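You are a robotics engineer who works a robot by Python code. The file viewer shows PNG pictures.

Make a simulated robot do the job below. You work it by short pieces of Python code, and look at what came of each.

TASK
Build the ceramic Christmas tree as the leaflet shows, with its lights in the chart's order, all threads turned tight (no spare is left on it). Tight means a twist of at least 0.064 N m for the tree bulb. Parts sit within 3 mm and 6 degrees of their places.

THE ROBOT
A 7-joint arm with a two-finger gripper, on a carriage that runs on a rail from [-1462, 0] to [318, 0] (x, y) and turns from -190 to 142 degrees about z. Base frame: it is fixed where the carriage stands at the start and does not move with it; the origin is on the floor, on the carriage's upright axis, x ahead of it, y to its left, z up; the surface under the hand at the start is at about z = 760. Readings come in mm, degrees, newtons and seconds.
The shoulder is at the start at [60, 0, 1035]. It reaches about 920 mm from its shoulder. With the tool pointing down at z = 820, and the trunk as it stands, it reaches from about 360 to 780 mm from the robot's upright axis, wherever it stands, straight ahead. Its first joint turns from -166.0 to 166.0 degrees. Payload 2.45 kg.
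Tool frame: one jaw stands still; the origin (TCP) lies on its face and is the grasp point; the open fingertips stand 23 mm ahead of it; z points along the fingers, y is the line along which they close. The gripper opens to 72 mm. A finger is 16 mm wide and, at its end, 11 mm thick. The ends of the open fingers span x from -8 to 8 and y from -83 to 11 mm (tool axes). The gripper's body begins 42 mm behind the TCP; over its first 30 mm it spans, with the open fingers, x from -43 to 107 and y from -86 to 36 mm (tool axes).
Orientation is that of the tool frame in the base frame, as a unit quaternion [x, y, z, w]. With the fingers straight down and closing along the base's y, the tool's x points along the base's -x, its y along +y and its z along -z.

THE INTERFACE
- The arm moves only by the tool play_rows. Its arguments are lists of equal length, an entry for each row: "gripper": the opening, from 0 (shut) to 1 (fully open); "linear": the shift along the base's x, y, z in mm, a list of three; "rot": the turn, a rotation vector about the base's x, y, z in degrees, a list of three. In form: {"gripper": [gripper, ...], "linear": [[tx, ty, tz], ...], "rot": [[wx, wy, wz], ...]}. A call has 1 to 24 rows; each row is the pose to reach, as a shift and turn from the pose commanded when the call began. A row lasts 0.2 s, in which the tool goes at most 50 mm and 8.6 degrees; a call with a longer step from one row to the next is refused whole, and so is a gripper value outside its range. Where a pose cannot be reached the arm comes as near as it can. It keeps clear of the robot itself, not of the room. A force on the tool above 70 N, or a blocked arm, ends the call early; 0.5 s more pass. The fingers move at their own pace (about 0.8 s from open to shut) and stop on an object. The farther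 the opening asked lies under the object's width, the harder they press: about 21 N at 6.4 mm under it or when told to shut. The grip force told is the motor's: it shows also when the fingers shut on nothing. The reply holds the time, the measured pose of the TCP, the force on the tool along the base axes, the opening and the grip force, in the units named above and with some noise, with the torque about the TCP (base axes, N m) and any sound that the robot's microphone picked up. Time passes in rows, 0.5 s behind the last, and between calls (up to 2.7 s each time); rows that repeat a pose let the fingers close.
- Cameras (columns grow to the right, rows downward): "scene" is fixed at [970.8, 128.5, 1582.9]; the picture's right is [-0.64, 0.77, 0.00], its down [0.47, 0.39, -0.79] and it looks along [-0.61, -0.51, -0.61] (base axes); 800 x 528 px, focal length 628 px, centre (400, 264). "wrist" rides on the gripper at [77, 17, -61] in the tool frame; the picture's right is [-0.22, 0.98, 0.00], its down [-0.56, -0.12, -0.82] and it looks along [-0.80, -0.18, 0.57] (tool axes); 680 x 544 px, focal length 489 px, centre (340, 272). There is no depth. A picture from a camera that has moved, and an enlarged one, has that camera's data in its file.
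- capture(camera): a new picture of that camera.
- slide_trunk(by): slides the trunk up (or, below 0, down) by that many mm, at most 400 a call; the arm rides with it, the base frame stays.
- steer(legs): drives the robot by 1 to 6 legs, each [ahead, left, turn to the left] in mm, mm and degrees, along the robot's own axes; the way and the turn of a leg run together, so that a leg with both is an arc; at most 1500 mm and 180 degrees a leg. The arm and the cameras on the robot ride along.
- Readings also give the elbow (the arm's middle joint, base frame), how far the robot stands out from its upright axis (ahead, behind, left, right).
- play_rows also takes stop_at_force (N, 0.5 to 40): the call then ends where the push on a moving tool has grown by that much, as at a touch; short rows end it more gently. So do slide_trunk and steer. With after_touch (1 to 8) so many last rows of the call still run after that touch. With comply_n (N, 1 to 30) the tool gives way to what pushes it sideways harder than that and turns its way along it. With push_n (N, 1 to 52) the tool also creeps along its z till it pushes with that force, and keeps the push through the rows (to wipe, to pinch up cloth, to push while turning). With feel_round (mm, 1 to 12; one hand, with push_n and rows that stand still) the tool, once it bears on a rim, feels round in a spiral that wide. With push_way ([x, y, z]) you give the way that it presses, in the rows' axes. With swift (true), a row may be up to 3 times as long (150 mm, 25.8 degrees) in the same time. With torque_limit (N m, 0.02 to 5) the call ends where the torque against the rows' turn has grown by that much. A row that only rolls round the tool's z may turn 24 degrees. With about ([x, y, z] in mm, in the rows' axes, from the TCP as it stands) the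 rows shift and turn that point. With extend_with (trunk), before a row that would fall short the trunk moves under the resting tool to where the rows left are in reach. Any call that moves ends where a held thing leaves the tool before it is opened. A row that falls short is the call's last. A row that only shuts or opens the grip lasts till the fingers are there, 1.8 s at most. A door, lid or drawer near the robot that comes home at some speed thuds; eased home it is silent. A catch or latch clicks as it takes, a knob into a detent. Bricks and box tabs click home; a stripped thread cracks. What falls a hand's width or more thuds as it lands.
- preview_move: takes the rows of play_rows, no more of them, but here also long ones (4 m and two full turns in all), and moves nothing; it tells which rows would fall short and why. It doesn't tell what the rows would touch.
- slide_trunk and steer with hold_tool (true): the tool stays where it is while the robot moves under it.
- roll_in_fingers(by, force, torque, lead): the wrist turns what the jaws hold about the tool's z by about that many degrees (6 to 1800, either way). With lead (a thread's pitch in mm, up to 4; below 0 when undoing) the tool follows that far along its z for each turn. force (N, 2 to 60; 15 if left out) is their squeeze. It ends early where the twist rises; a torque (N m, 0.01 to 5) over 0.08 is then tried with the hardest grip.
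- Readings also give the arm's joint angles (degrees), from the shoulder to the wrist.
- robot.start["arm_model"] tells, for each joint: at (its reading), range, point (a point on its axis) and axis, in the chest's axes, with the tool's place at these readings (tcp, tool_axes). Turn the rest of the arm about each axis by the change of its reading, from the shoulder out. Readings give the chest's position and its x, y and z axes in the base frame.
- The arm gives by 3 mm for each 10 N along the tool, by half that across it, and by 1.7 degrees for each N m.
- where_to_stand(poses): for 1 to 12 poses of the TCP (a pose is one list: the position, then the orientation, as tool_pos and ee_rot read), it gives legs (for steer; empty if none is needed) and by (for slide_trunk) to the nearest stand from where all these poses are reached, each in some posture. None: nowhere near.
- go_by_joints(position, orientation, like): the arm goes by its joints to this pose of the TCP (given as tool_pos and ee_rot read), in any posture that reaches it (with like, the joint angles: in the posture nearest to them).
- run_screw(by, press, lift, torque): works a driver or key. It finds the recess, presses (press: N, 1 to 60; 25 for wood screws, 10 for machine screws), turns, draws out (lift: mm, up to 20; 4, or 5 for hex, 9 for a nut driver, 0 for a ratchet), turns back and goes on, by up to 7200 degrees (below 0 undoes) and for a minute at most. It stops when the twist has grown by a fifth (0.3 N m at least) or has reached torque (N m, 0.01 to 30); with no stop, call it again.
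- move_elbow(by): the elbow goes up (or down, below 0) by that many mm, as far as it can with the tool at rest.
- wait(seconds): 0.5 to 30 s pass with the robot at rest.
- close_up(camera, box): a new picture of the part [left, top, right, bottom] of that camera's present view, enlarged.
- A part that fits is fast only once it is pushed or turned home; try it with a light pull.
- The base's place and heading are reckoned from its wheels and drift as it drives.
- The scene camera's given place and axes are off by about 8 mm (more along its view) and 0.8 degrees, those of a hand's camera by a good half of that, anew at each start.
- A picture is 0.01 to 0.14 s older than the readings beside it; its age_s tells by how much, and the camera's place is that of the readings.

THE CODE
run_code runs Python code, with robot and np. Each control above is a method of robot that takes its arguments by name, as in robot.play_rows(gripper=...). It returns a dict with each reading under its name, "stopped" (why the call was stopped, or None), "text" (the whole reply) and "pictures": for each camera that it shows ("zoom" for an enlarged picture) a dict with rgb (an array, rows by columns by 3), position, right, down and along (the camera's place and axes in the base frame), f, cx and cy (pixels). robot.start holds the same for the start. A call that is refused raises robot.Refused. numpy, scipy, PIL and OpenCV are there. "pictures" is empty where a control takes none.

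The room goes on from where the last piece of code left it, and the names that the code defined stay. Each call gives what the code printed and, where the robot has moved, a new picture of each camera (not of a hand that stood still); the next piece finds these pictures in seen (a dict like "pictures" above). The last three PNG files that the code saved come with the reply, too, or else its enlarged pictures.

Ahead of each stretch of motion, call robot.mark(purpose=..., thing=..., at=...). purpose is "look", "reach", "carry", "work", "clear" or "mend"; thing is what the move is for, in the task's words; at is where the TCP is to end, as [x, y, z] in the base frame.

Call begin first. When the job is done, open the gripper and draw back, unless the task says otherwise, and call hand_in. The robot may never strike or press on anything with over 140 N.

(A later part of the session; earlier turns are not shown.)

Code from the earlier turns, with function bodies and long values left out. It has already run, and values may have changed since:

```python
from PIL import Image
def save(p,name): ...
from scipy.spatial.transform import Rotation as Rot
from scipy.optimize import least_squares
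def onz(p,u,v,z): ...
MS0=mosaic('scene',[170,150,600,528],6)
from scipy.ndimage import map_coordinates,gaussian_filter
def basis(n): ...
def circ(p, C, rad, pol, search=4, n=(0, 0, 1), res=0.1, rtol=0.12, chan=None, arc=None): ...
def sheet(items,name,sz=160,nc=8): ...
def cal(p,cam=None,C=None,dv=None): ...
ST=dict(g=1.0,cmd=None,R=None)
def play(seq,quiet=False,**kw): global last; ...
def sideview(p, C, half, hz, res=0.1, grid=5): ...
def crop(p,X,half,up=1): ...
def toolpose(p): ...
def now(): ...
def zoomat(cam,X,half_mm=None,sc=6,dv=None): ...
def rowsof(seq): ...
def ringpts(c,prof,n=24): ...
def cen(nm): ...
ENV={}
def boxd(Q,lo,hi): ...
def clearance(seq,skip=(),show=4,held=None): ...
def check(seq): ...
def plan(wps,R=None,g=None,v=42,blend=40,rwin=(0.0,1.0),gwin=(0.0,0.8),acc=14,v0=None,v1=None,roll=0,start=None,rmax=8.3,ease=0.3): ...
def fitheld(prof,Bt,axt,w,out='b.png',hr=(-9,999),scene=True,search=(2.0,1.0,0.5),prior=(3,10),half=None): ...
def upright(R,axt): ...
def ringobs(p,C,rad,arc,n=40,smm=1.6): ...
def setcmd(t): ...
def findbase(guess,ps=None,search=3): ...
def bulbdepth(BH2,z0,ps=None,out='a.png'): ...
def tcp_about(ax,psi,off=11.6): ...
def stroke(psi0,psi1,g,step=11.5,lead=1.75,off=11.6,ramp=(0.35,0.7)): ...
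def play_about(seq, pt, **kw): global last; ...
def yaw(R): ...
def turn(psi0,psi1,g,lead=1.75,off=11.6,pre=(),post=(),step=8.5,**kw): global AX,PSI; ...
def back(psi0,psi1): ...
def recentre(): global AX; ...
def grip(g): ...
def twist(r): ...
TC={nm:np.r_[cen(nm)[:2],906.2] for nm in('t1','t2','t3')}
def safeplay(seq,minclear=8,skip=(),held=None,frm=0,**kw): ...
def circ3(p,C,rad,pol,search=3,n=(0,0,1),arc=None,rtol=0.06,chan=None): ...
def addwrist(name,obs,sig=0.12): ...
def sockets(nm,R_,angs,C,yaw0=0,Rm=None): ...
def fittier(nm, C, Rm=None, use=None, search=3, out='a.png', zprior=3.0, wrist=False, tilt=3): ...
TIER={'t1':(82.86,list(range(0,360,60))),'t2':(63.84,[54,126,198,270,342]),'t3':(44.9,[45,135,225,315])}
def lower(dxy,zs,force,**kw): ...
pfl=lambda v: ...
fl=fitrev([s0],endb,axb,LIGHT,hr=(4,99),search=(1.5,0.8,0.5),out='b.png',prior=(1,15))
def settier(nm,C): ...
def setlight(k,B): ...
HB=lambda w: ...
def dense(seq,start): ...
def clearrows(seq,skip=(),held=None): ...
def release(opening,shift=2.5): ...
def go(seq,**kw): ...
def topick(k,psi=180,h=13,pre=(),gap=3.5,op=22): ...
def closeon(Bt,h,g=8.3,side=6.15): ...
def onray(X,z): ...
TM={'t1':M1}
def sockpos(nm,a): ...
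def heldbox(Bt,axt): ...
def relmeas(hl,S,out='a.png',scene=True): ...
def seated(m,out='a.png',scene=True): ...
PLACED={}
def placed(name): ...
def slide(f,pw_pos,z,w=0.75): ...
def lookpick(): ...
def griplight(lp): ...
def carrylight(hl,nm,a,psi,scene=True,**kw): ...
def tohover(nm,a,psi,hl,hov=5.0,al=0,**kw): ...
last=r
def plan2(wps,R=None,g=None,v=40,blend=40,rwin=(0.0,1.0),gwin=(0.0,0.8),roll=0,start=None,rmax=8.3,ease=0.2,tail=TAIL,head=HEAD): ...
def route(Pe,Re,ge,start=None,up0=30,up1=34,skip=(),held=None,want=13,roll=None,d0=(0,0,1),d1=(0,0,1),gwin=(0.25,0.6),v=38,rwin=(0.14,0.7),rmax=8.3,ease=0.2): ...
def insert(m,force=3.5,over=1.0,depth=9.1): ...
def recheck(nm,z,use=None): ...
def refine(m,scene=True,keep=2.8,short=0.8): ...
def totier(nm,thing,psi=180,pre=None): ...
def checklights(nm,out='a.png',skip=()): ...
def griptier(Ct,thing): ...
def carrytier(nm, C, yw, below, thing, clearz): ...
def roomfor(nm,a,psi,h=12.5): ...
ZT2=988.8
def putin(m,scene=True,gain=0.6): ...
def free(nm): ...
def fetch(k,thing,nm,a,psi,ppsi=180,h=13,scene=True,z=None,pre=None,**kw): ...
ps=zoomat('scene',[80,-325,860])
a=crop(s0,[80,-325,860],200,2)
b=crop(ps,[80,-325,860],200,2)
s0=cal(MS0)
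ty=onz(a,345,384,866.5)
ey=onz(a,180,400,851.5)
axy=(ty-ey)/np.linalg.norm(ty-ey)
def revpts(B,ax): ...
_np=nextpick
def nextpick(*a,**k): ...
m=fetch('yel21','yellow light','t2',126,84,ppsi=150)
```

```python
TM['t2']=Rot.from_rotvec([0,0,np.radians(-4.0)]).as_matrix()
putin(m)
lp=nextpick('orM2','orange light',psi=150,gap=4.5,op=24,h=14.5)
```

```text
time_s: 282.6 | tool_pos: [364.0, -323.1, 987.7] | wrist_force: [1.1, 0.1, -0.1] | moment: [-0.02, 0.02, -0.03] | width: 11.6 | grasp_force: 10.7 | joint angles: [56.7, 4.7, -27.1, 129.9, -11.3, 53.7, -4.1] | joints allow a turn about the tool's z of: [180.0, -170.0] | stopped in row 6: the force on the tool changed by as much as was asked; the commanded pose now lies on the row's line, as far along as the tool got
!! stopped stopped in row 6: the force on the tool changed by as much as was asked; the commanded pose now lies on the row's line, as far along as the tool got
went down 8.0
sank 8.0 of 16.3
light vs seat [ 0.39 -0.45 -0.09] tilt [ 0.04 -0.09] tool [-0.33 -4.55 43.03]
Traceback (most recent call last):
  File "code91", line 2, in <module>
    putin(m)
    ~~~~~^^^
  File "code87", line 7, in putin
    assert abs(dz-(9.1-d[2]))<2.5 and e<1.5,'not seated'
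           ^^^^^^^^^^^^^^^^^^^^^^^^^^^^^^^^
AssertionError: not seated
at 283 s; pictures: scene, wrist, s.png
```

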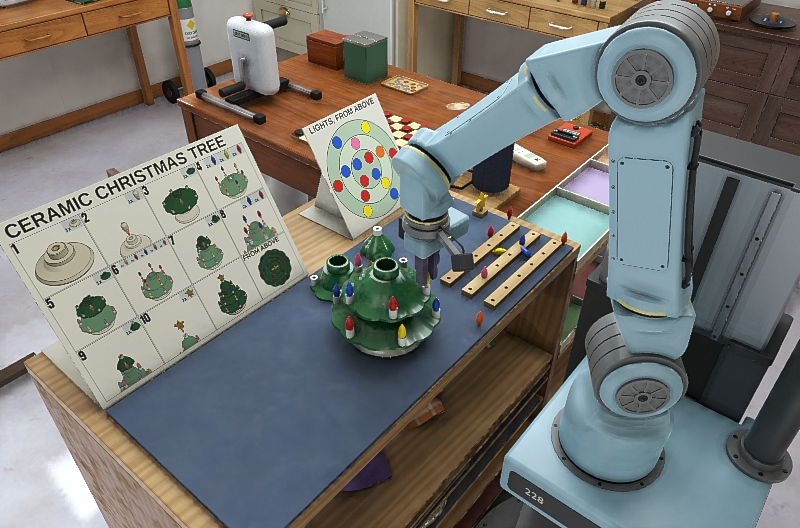

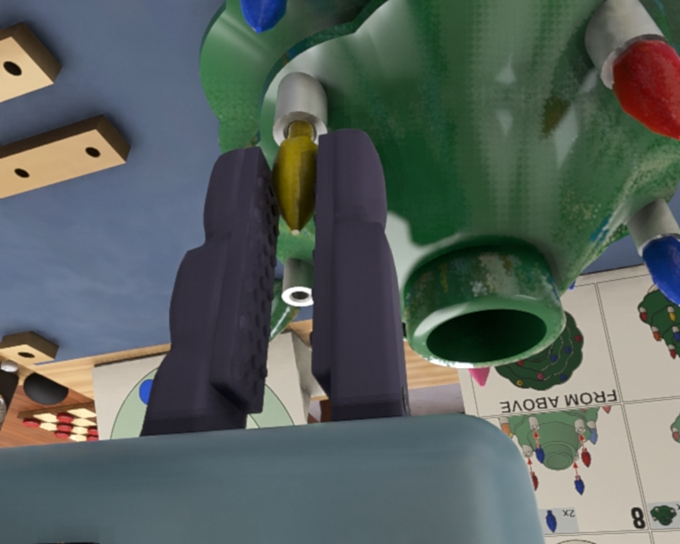

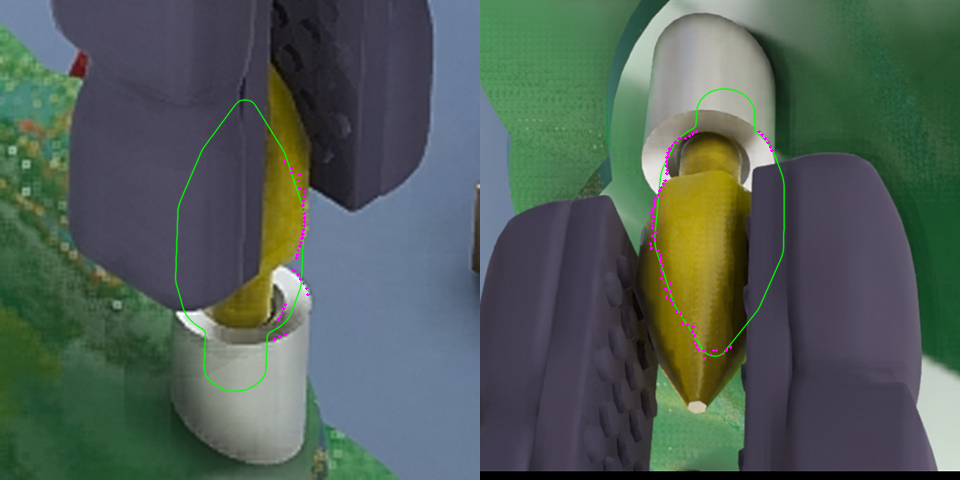

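```python
m2=relmeas(m,m['S'])
pw=zoomat('wrist',m['S']+[0,0,2],9);ps=zoomat('scene',m['S']);Image.fromarray(np.hstack([pw['rgb'],crop(ps,m['S'],34,8)['rgb']])).save('b.png')
```

```text
socket [ 358.86 -322.48  953.85] (vs plan [0. 0. 0.] ) hand shift [ 1.01 -0.55  0.82] | light tool [-0.37 -5.9  36.69] tilt [0.47 0.36] med 0.055 [80] => d [-0.05  0.92  2.03]
at 283 s; pictures: t.png, a.png, b.png
```

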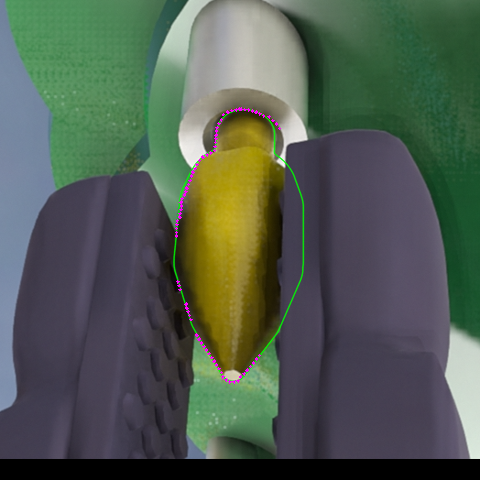

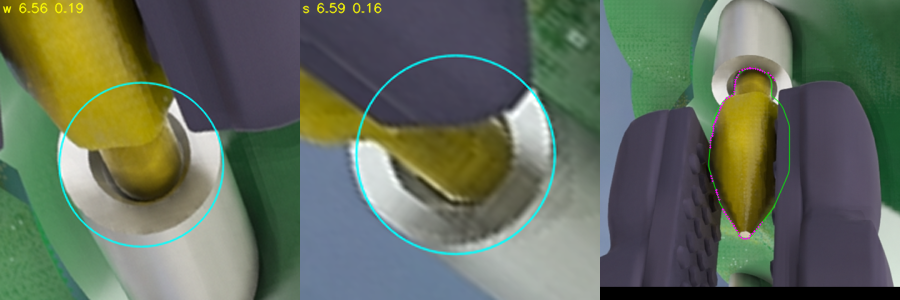

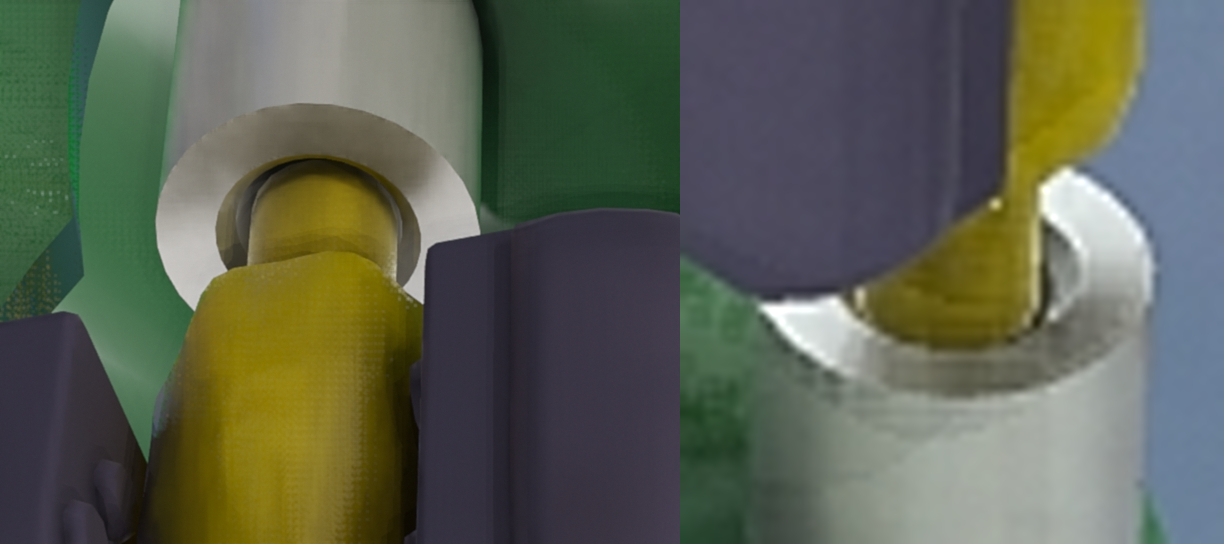

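```python
z0=now()[0][2]
r=lower([-0.1,0.2],[0.6,1.5,2.7,4,5.3,6.4,7.4,8.2],4.5);print('sank',z0-now()[0][2])
f=seated(m,out='s.png')
```

```text
time_s: 284.3 | tool_pos: [363.8, -323.8, 981.4] | wrist_force: [-0.5, -1.3, 1.9] | moment: [0.01, 0.03, 0.02] | width: 11.6 | grasp_force: 10.8 | joint angles: [56.9, 5.5, -27.1, 130.6, -10.1, 52.0, -4.4] | joints allow a turn about the tool's z of: [180.0, -170.0]
went down 8.2
sank 7.083911886199758
light vs seat [-0.56 -1.1  -0.74] tilt [0.09 1.18] tool [-0.63 -5.67 36.59]
at 284 s; pictures: scene, wrist, s.png
```

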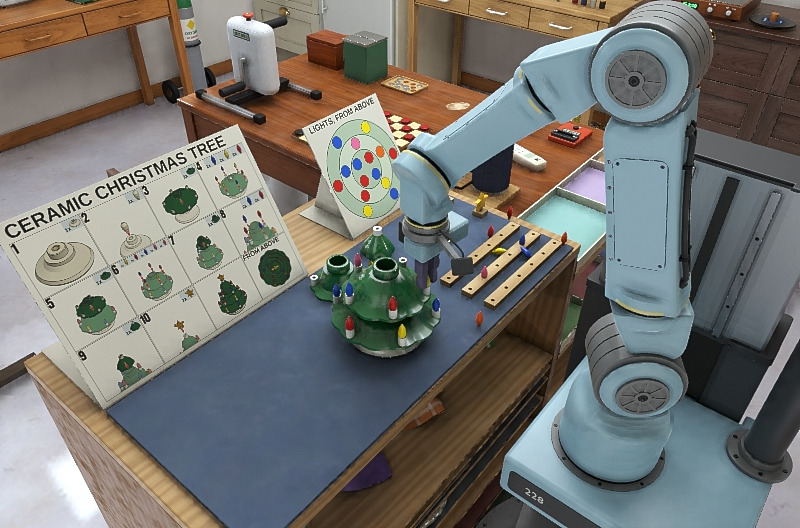

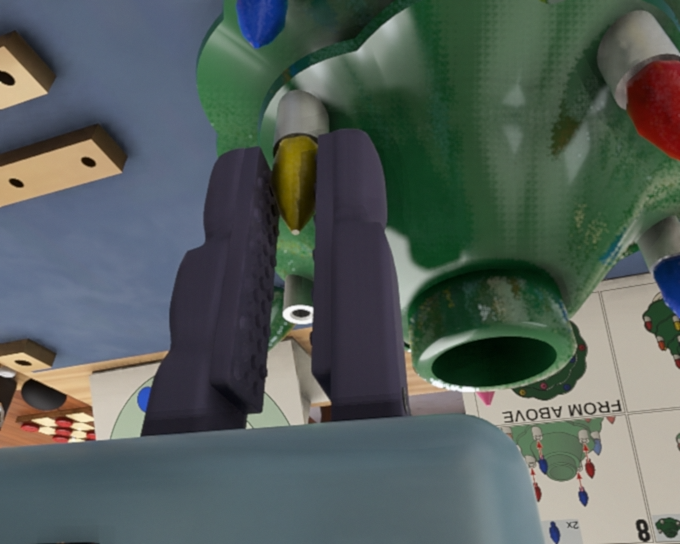

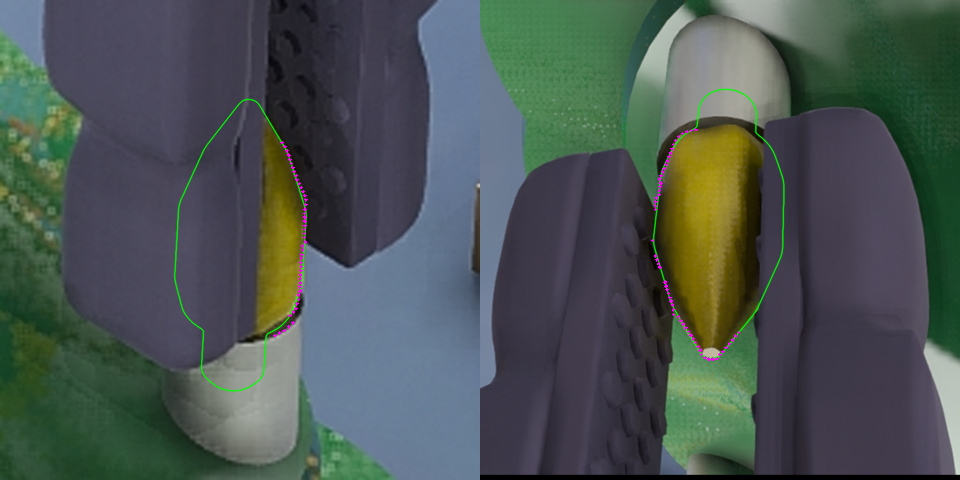

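```python
placed('yellow light')
lp=nextpick('orM2','orange light',psi=150,gap=4.5,op=24,h=14.5)
x1=checklights('t1',skip=(180,240),out='a.png');x2=checklights('t2',out='c.png',skip=(270,))
```

```text
route rows 21 extra 24 0 margin 3.6 (4.4, 'fixed', 'orM2') end (4.4, 'fixed', 'orM2')
preview 23 every row is in reach
time_s: 289.4 | tool_pos: [-15.2, -255.2, 886.9] | wrist_force: [0.4, 0.1, -0.6] | moment: [-0.03, 0.0, 0.0] | width: 23.6 | grasp_force: 0.1 | joint angles: [119.1, 28.4, -30.2, 120.7, 12.5, 42.7, -146.6] | joints allow a turn about the tool's z of: [360.0, -60.0]
pos err [0.57 0.37 0.31] rot err [ 0.08 -0.1   0.2 ]
seen vs map [-0.79 -0.17 -0.02] tool [  0.98 -11.62  37.81] med 0.09 [154]
t1 centre [ 393.19 -377.76] yaw -2.11 res [[-0.1, -0.1], [0.1, -0.1], [-0.1, 0.1], [0.1, 0.1]]
t2 centre [ 393.37 -376.43] yaw -4.36 res [[0.5, 0.6], [-0.2, -0.1], [-0.1, -0.2]]
at 289 s; pictures: scene, wrist, a.png, t.png, c.png
```

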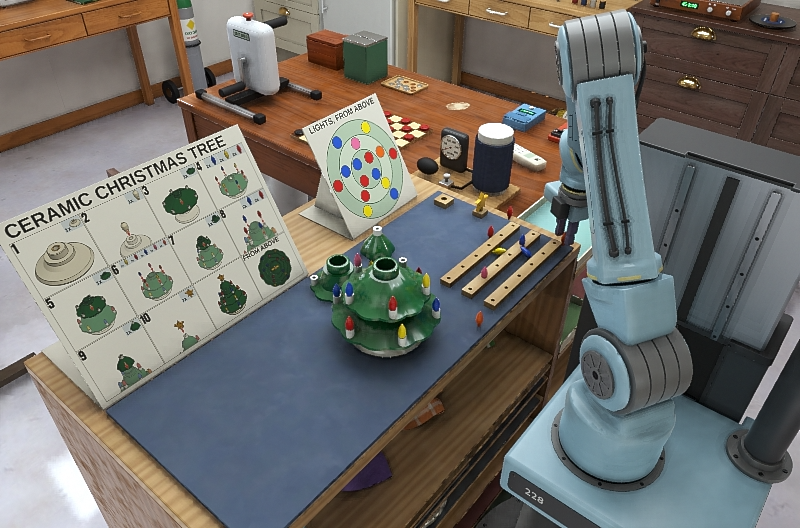

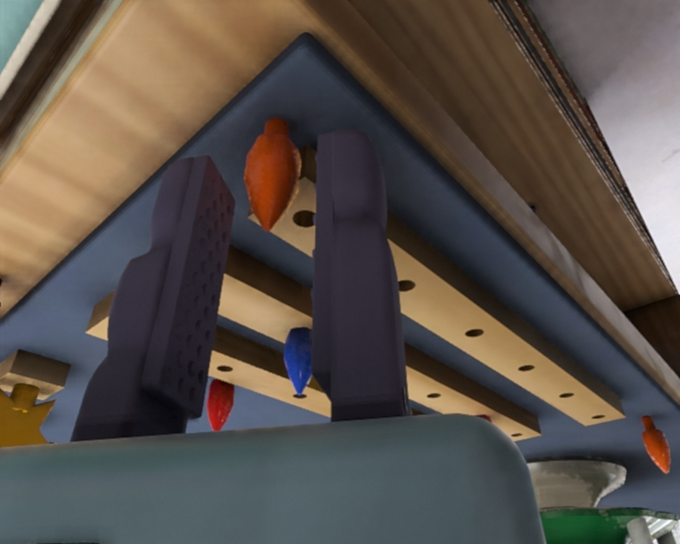

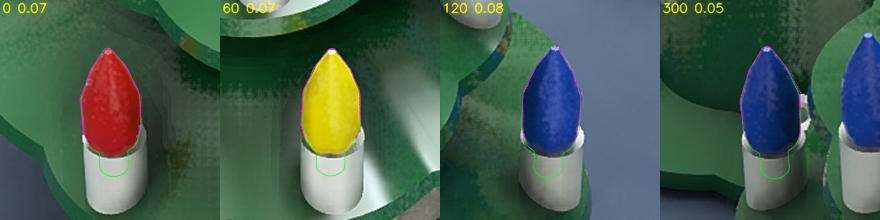

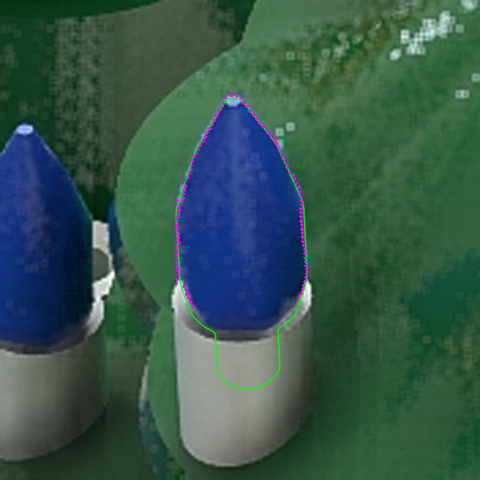

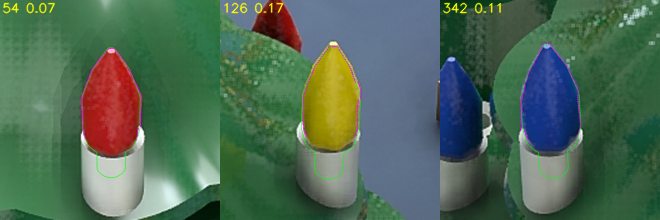

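```python
ZT2=987.9;TC['t2']=onray([392.95,-376.8,988.8],ZT2);TM['t2']=Rot.from_rotvec([0,0,x2[2]]).as_matrix();settier('t2',TC['t2'])
for a in TIER['t2'][1]:
    if ('t2',a) in PLACED:setlight(f't2_{a}',sockpos('t2',a)-[0,0,9.1])
hl=griplight(lp);m=carrylight(hl,'t2',198,208)
if np.linalg.norm(m['d'][:2])>1.3: m=refine(m,short=0.7)
```

```text
shift [-3.58 -4.25 -0.31]
time_s: 290.9 | tool_pos: [-18.0, -260.2, 886.4] | wrist_force: [0.9, -0.2, 0.8] | mean force: [-0.28, -0.08, 0.21] | moment: [-0.02, 0.03, 0.02] | width: 11.6 | grasp_force: 9.5 | joint angles: [119.1, 28.9, -30.2, 119.6, 12.2, 43.6, -146.5] | joints allow a turn about the tool's z of: [360.0, -60.0]
in hand [ 0.07 -5.71 38.17] 0.043
route rows 20 extra 0 0 margin 4.2 (5.0, 'held', 't2') end (5.0, 'held', 't2')
preview 20 every row is in reach
time_s: 295.3 | tool_pos: [328.4, -388.2, 997.1] | wrist_force: [0.2, 0.2, 0.3] | moment: [0.01, 0.0, -0.03] | width: 11.6 | grasp_force: 8.9 | joint angles: [77.1, 11.4, -13.5, 118.8, -12.6, 59.0, -136.2] | joints allow a turn about the tool's z of: [360.0, -40.0]
pos err [0.55 0.   0.09] rot err [0.28 0.15 0.21]
socket [ 330.14 -393.83  952.95] (vs plan [ 0.11 -1.22  0.  ] ) hand shift [-0.29  0.04  0.69] | light tool [-0.61 -6.   38.88] tilt [ 0.55 -0.07] med 0.06 [83, 99] => d [-0.8  -1.52 -5.04]
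socket [ 330.15 -393.83  952.95] (vs plan [0.01 0.   0.  ] ) hand shift [-0.57  0.35  0.47] | light tool [-0.52 -6.01 39.  ] tilt [1.2  0.19] med 0.094 [82, 99] => d [ 0.56 -0.58 -3.21]
asked [-0.48 -0.9  -2.24] got [-1.37 -0.94 -1.83]
at 296 s; pictures: scene, wrist, c.png, t.png, a.png
```

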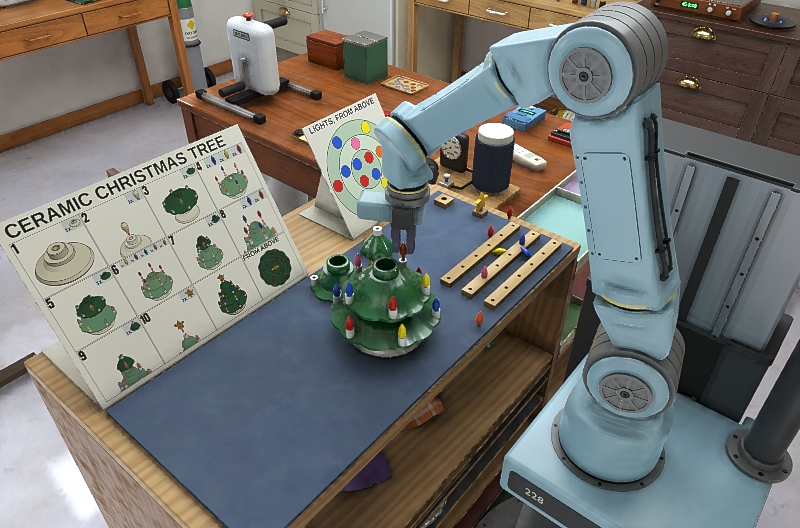

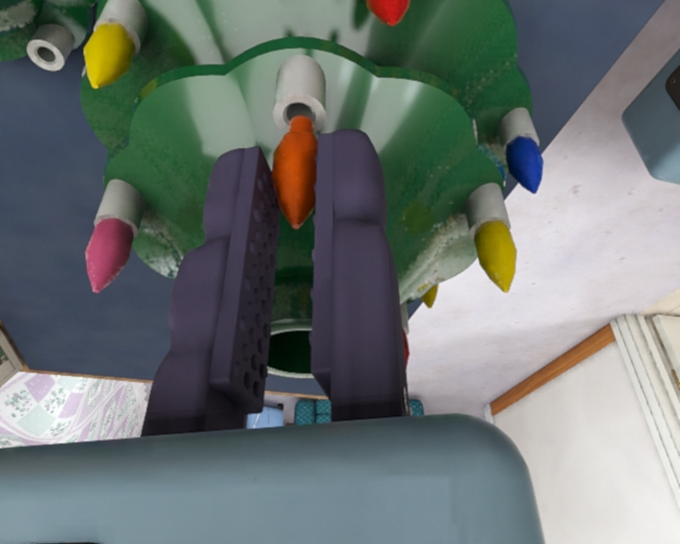

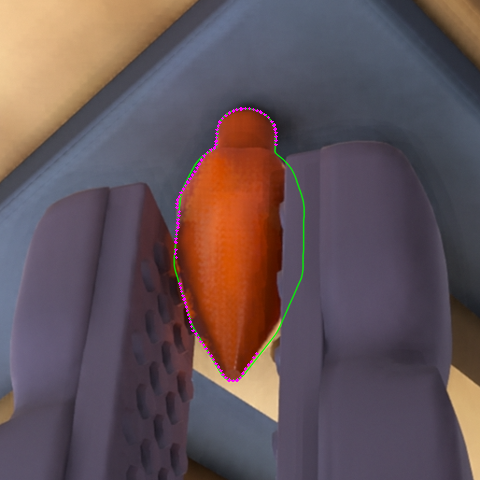

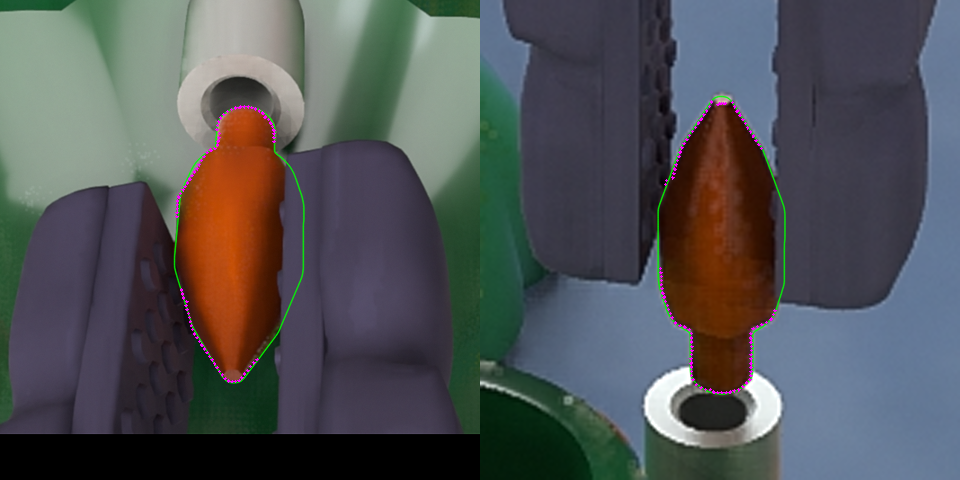

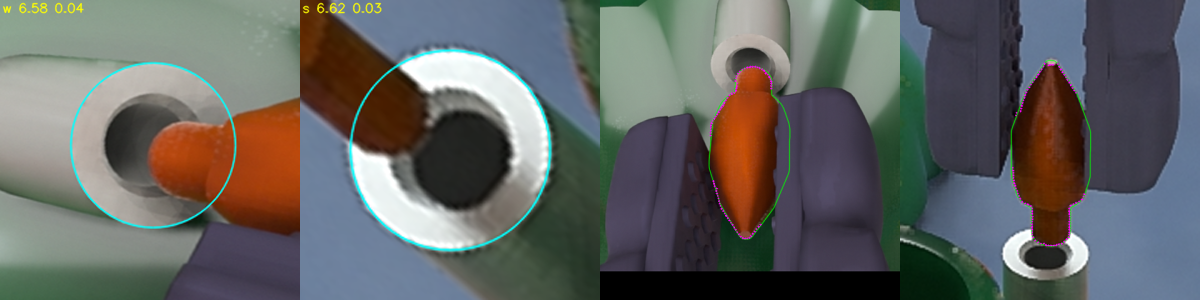

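```python
putin(m,gain=0.8)
def tieryaw(nm,angs,ctr=None,out='a.png'):
    R_=TIER[nm][0];obs=[];ims=[]
    for a in angs:
        S=sockpos(nm,a);ps=zoomat('scene',S);d=S-ps['position'];e=np.cross(d,[0,0,1]);e/=np.linalg.norm(e)
        im=sideview(ps,S,11,(S[2]-9,S[2]-2.5),0.05,grid=1000).astype(float);g=np.linalg.norm(np.gradient(gaussian_filter(np.sqrt(im.mean(0)),(3,0)),axis=0),axis=1);n=len(g);xs=(np.arange(n)*0.05-11)
        W_=int(round(13.26/0.05));sc=np.sqrt(g[:-W_]*g[W_:]);sc[:20]=0;i=sc.argmax();off=xs[i]+6.63;obs.append((a,e,S@e+off))
        v=im.astype(np.uint8).copy();v[:,i]=(255,0,0);v[:,i+W_]=(255,0,0);ims.append((f'{a} {off:.2f}',v))
    y0=Rot.from_matrix(TM[nm]).as_rotvec()[2];c0=TC[nm][:2] if ctr is None else np.array(ctr[:2])
    def res(x): return np.r_[[((x[:2]+R_*np.array([np.cos(np.radians(a)+x[2]),np.sin(np.radians(a)+x[2])]))@e[:2]-v)/0.1 for a,e,v in obs],(x[:2]-c0)/(1.0 if ctr is None else 0.1)]
    f=least_squares(res,[*c0,y0],loss='soft_l1');sd=np.sqrt(np.diag(np.linalg.inv(f.jac.T@f.jac)))
    if out:sheet(ims,out,200)
    print(nm,'centre',f.x[:2],'yaw',round(np.degrees(f.x[2]),2),'+-',round(np.degrees(sd[2]),2),'res',(f.fun[:len(obs)]*0.1).round(2));return f.x
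def bore(nm):
    d=circ(zoomat('scene',TC[nm]),TC[nm],15.93,1,2.5,rtol=0.02);print(nm,'bore',d['X'],round(d['r'],2),round(d['rms'],2));return d['X']
b2=bore('t2');x2=tieryaw('t2',[54,126,342,270],b2);x1=tieryaw('t1',[0,60,120,300],out='b.png')
```

```text
time_s: 298.7 | tool_pos: [326.0, -389.8, 981.2] | wrist_force: [0.2, -0.5, 3.0] | moment: [-0.02, -0.01, -0.01] | width: 11.6 | grasp_force: 9.4 | joint angles: [77.4, 12.9, -13.5, 119.7, -11.1, 56.1, -136.1] | joints allow a turn about the tool's z of: [360.0, -40.0]
went down 12.9
sank 13.3 of 12.3
light vs seat [-0.37  0.09 -1.09] tilt [ 0.03 -1.7 ] tool [-1.1  -5.49 38.61]
t2 bore [ 390.58 -378.6   987.9 ] 15.84 0.1
t2 centre [ 390.92 -378.75] yaw -3.41 +- 0.15 res [ 0.04 -0.19  0.21  0.19]
t1 centre [ 393.53 -377.1 ] yaw -1.95 +- 0.07 res [ 0.01 -0.01  0.   -0.  ]
at 299 s; pictures: scene, wrist, s.png, a.png, b.png
```

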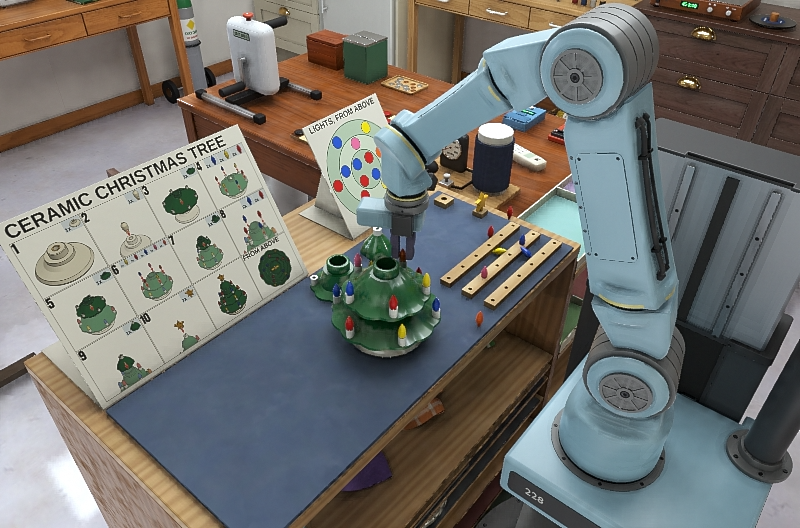

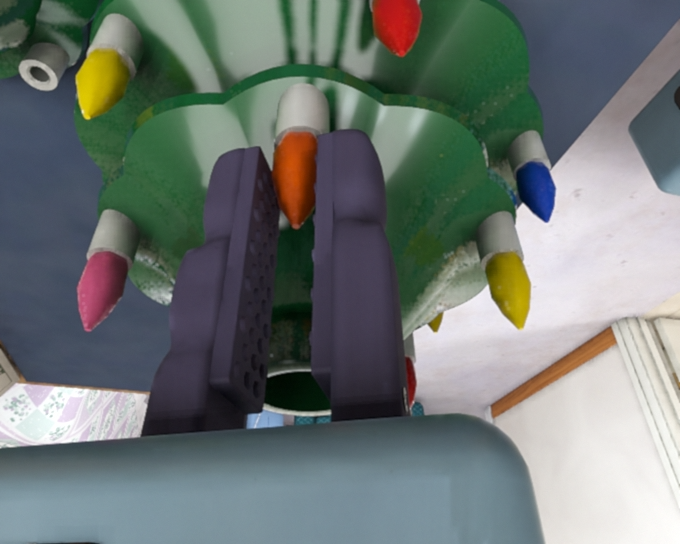

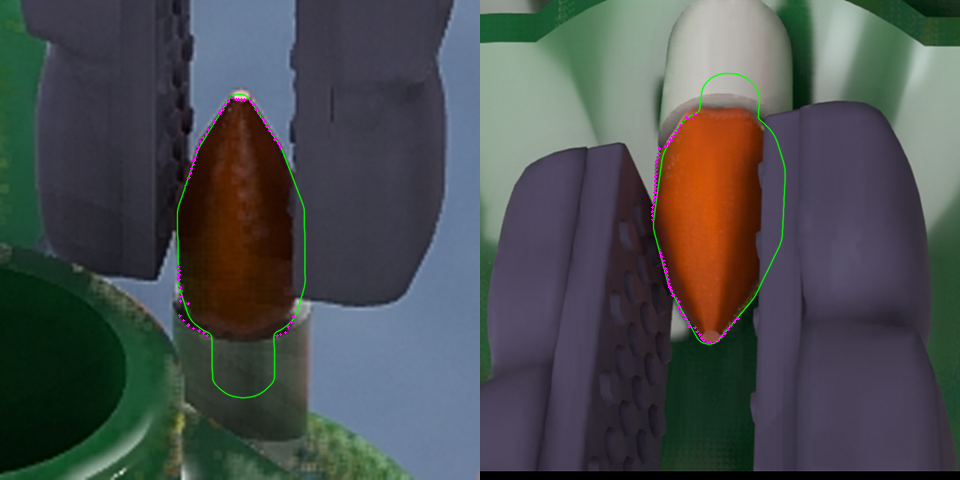

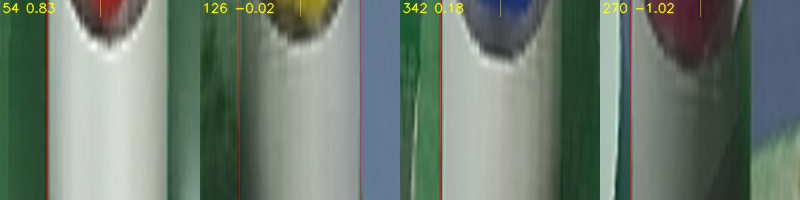

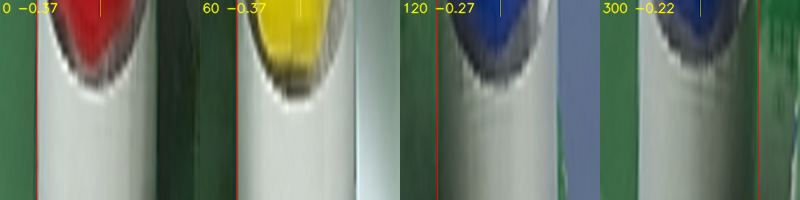

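```python
tg=np.array([0.25,-0.97,0]);c0=ST['cmd'].copy()
robot.mark(purpose='work',thing='middle tier',at=(c0+tg*1.4+[0,0,1.3]).tolist())
play([(c0+[0,0,1.0]+tg*0.3,ST['R'],ST['g']),(c0+[0,0,1.3]+tg*0.9,ST['R'],ST['g']),(c0+[0,0,1.3]+tg*1.4,ST['R'],ST['g'])])
b2=bore('t2');x2=tieryaw('t2',[54,126,342,270],b2);x1=tieryaw('t1',[0,60,120,300],out='b.png')
```

```text
time_s: 299.5 | tool_pos: [327.0, -390.1, 983.3] | wrist_force: [-1.4, 0.0, 1.0] | moment: [-0.01, 0.05, -0.01] | width: 11.6 | grasp_force: 9.3 | joint angles: [77.3, 12.9, -13.5, 119.5, -11.2, 56.4, -136.0] | joints allow a turn about the tool's z of: [360.0, -40.0]
t2 bore [ 392.04 -378.06  987.9 ] 15.96 0.03
t2 centre [ 392.07 -378.07] yaw -3.07 +- 0.08 res [-0.   -0.54  0.23  0.04]
t1 centre [ 393.53 -377.1 ] yaw -1.95 +- 0.07 res [ 0.01 -0.01  0.   -0.  ]
at 300 s; pictures: scene, wrist, a.png, b.png
```

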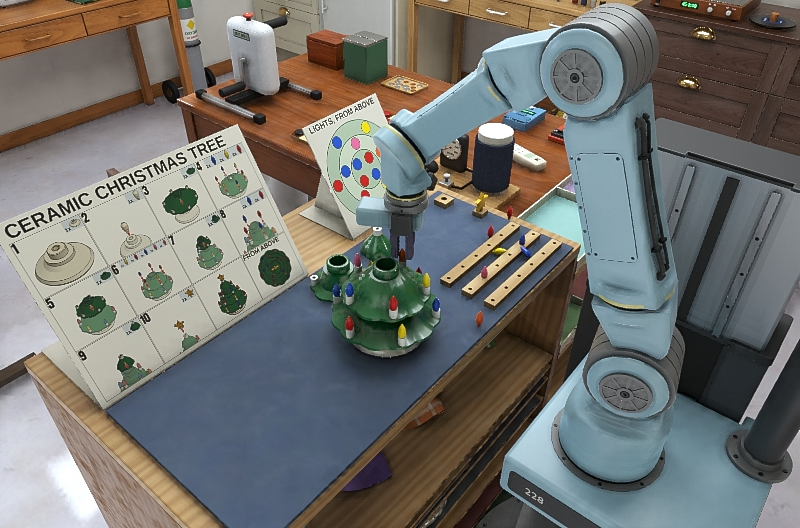

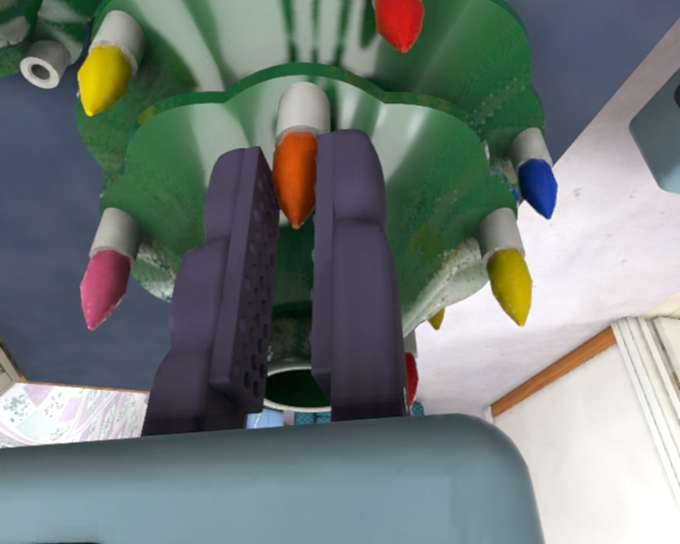

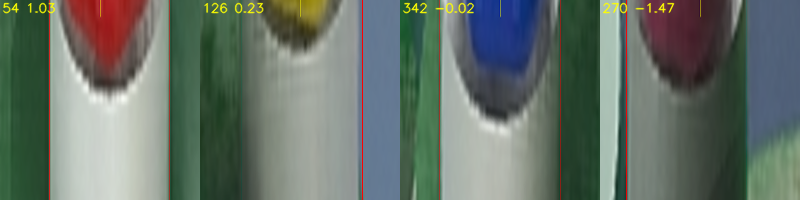

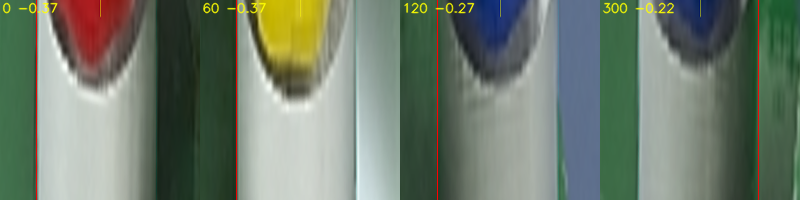

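```python
TC['t2']=np.array([392.3,-377.8,ZT2]);TM['t2']=Rot.from_rotvec([0,0,np.radians(-2.5)]).as_matrix();settier('t2',TC['t2'])
for a in TIER['t2'][1]: setlight(f't2_{a}',sockpos('t2',a)-[0,0,9.1])
c0=ST['cmd']+tg*0.9;R0=ST['R'];yo=R0.apply([0,1,0])
pre=[(c0,R0,ST['g']),(c0,R0,ST['g']),(c0+0.3*yo,R0,21/72),(c0+2.8*yo,R0,21/72)]
Ct=totier('t3','small tier',pre=pre);print(last['wrist_force'])
b2=bore('t2');x2=tieryaw('t2',[54,126,342,270],b2);x1=tieryaw('t1',[0,60,120,300],out=None)
ps=zoomat('scene',TC['t2']-[0,0,50],105);save(ps,'b.png')
```

```text
route rows 14 extra 12 48 margin 1.3 (14.3, 'fixed', 't2_198') end (3.5, 'fixed', 't3')
preview 18 every row is in reach
time_s: 303.6 | tool_pos: [357.3, -495.2, 916.2] | wrist_force: [0.7, -0.1, -0.4] | moment: [0.03, 0.02, 0.01] | width: 53.1 | grasp_force: 0.0 | joint angles: [73.8, 31.2, -16.4, 103.7, -3.0, 54.8, -110.3] | joints allow a turn about the tool's z of: [360.0, -100.0]
pos err [-0.49 -0.52  0.04] rot err [0.31 0.06 0.11]
[-0.68 -0.33  0.  ] 15.867671892038402 0.016913662429104758 collar in tool [  0.08 -25.36  10.54]
[0.7, -0.1, -0.4]
t2 bore [ 391.95 -378.35  987.9 ] 15.89 0.03
t2 centre [ 391.99 -378.37] yaw -1.89 +- 0.08 res [-0.   -0.13  0.12  0.04]
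t1 centre [ 393.53 -377.1 ] yaw -1.95 +- 0.07 res [ 0.01 -0.01  0.   -0.  ]
at 304 s; pictures: scene, wrist, a.png, b.png
```

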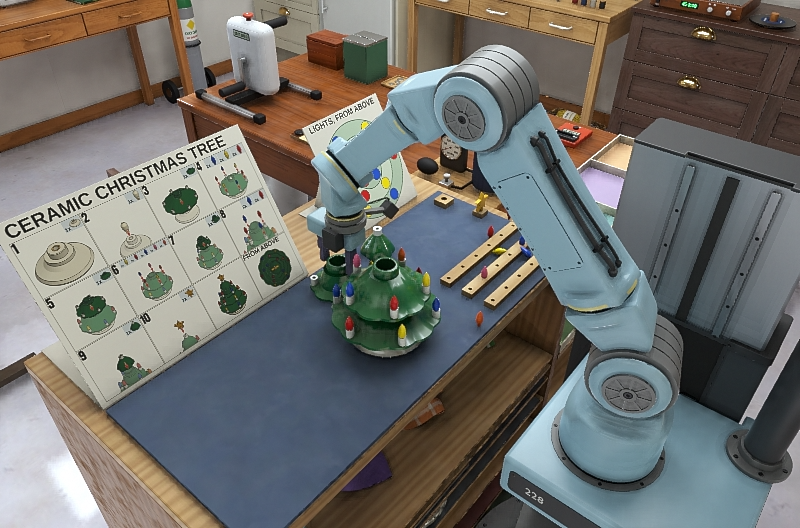

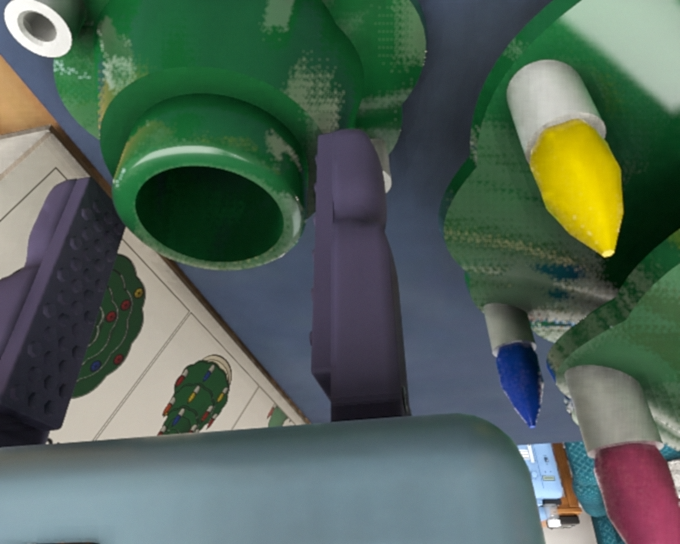

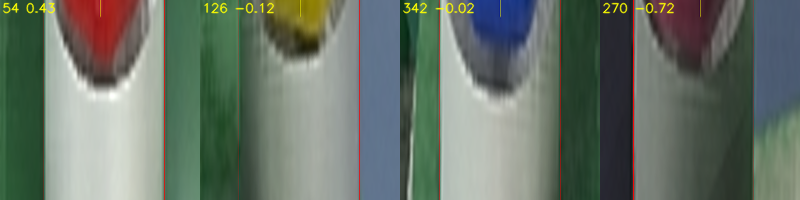

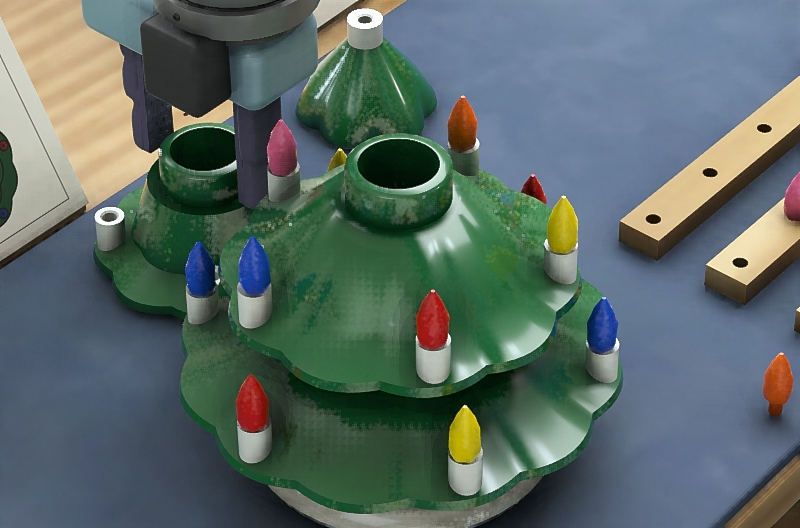

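```python
ZT2=988.7;TC['t2']=onray(b2,ZT2);TM['t2']=Rot.from_rotvec([0,0,x2[2]]).as_matrix();settier('t2',TC['t2']);YAW=-1.9
griptier(Ct,'small tier')
pw=zoomat('wrist',TC['t3'],30);d=circ3(pw,TC['t3'],15.93,1);t,R,p=now();Ct3=R.inv().apply((d['X3']+d['X'])/2-t);print(Ct3,d['X'])
C=TC['t3'].copy();c0=ST['cmd'].copy();dR=Rot.from_rotvec([0,0,np.radians(YAW)]);Cn=TC['t2']+[0,0,57.7+7];Te=Cn+dR.apply(c0-C);lift=1006+57.7-C[2]
seq=plan2([c0+[0,0,6],c0+[-3,-16,26],c0+[-3,-16,lift],np.r_[Te[:2],c0[2]+lift],Te],R=dR*ST['R'],blend=(4,10,45,10),v=34,rwin=(0.3,0.7))
worst={}
for q in dense(seq,(c0,ST['R'],0)):
    cc=q[0]+(C-c0);zb=cc[2]-57.7
    for k in ENV:
        if k=='t3':continue
        E=ENV[k];rr=np.hypot(*(E-cc)[:,:2].T);dd=np.minimum(np.hypot(np.maximum(rr-53.5,0),np.maximum(np.maximum(zb-E[:,2],E[:,2]-zb-23),0)),np.hypot(np.maximum(rr-35,0),np.maximum(np.maximum(zb-E[:,2],E[:,2]-zb-58),0))).min()
        worst[k]=min(worst.get(k,99),round(dd,1))
print(sorted(worst.items(),key=lambda kv:kv[1])[:5],len(seq));print(min(clearrows(dense(seq,(c0,ST['R'],ST['g'])),skip=('t3',))))
```

```text
time_s: 304.8 | tool_pos: [357.7, -499.2, 916.3] | wrist_force: [0.2, 0.9, 0.4] | mean force: [0.06, 0.24, 0.05] | moment: [-0.08, -0.04, -0.02] | width: 40.8 | grasp_force: 20.2 | joint angles: [74.0, 31.8, -16.3, 102.7, -3.2, 55.4, -110.6] | joints allow a turn about the tool's z of: [360.0, -100.0]
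[ -0.25 -20.33  10.04] [ 358.11 -519.24  906.2 ]
[('t2', np.float64(7.0)), ('t1', np.float64(12.1)), ('t2_342', np.float64(20.6)), ('t2_54', np.float64(20.7)), ('t2_270', np.float64(21.1))] 18
(15.6, 'body', 't2_270')
at 305 s; pictures: scene, wrist, 745_zoom.png
```

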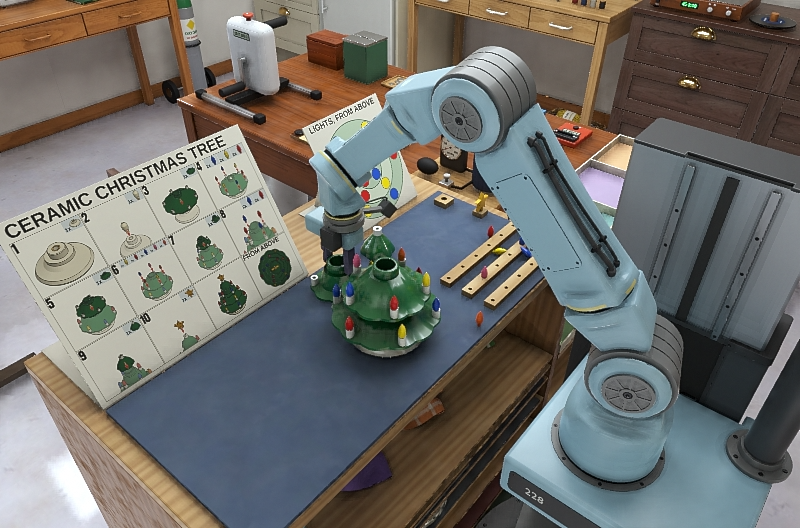

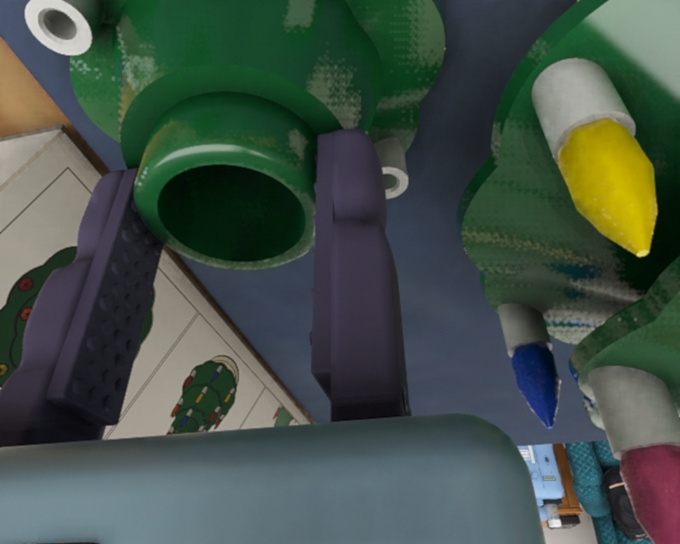

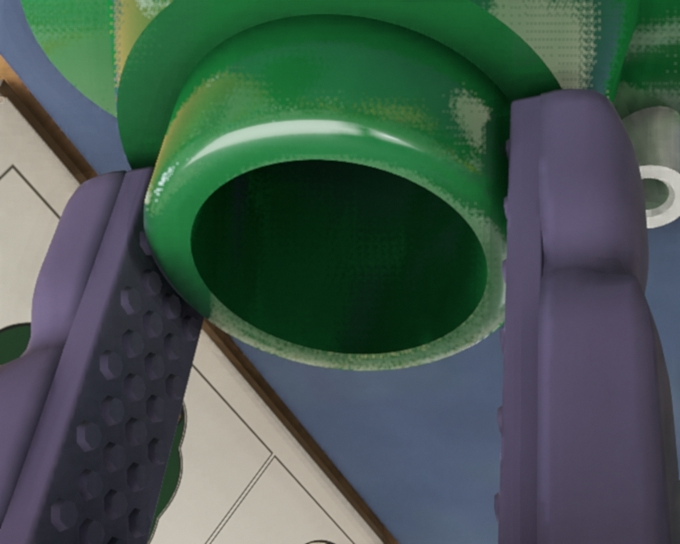

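```python
robot.mark(purpose='carry',thing='small tier',at=(Te-[0,0,22]).tolist());go(seq)
t,R,p=now();Cg=t+R.apply(Ct3);print('by hand',Cg-TC['t2'])
c3,M3=fittier('t3',Cg,Rot.from_rotvec([0,0,np.radians(YAW)]).as_matrix(),zprior=0.5,tilt=0.3);print(c3-TC['t2'])
```

```text
preview 18 every row is in reach
time_s: 308.6 | tool_pos: [393.3, -356.5, 1062.2] | wrist_force: [0.4, 0.2, -1.8] | moment: [0.04, 0.0, 0.03] | width: 40.8 | grasp_force: 20.6 | joint angles: [62.9, 3.8, -16.6, 115.4, -18.8, 72.0, -98.4] | joints allow a turn about the tool's z of: [270.0, -70.0]
pos err [-0.59  0.28 -0.74] rot err [0.23 0.14 0.52]
by hand [-0.42  0.65 63.31]
t3 n 3 C [ 393.81 -376.81 1053.36] rot [-0.24  0.12 -1.62] sd [0.41 0.36 0.41 0.07 0.08 0.06] cost 2.5
[ 1.07  0.87 64.66]
at 309 s; pictures: scene, wrist, a.png
```

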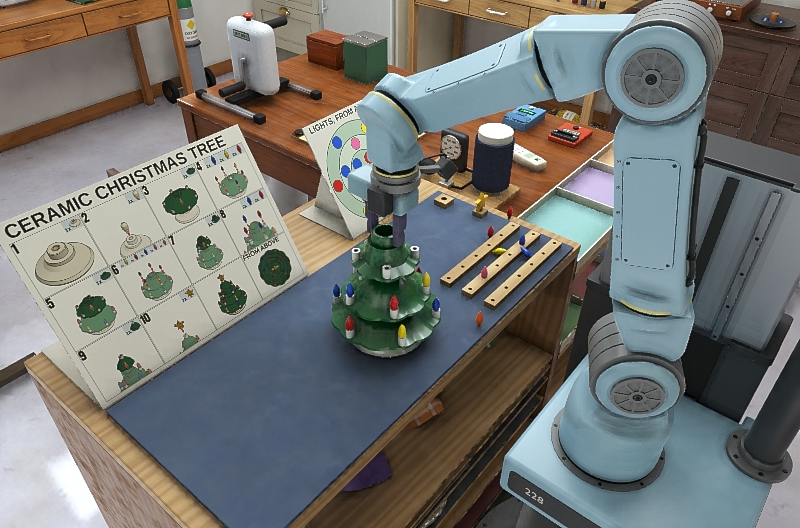

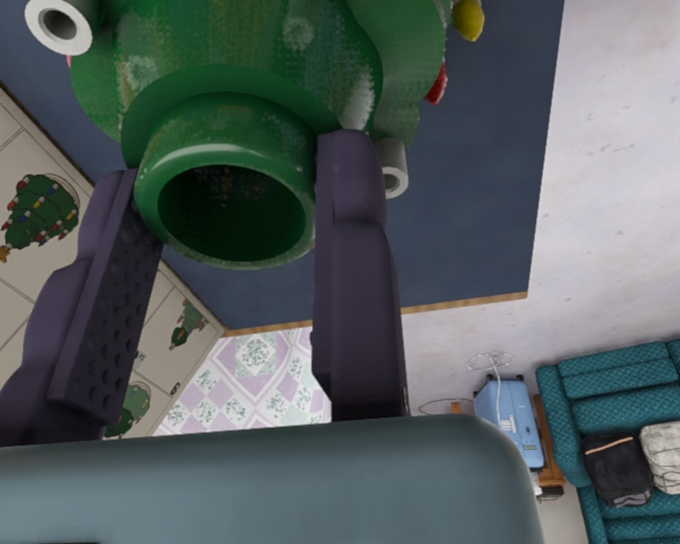

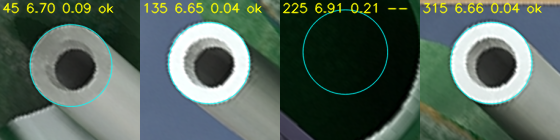

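```python
r=lower([0,0],[1.5,3.5,5.3,6.8,8.3,10,12.5,15.5,18,20,21.3,22.5,23.7,25],7)
t,R,p=now();Cg=t+R.apply(Ct3);print('by hand',Cg-TC['t2'])
c3,M3=fittier('t3',Cg+[0.5,0,0.5],M3,zprior=0.5,tilt=0.3);print(c3-TC['t2'])
```

```text
time_s: 312.3 | tool_pos: [393.1, -357.0, 1040.3] | wrist_force: [0.3, 0.2, -0.4] | moment: [0.0, -0.02, -0.01] | width: 40.8 | grasp_force: 20.9 | joint angles: [62.9, 5.2, -16.8, 118.1, -16.6, 67.1, -97.3] | joints allow a turn about the tool's z of: [270.0, -70.0] | stopped in row 14: the force on the tool changed by as much as was asked; the commanded pose now lies on the row's line, as far along as the tool got
!! stopped stopped in row 14: the force on the tool changed by as much as was asked; the commanded pose now lies on the row's line, as far along as the tool got
went down 22.5
by hand [-0.03  0.24 41.32]
t3 n 3 C [ 393.85 -376.39 1030.81] rot [-0.23  0.06 -1.62] sd [0.32 0.28 0.33 0.07 0.07 0.06] cost 0.3
[ 1.11  1.28 42.11]
at 312 s; pictures: scene, wrist, a.png
```

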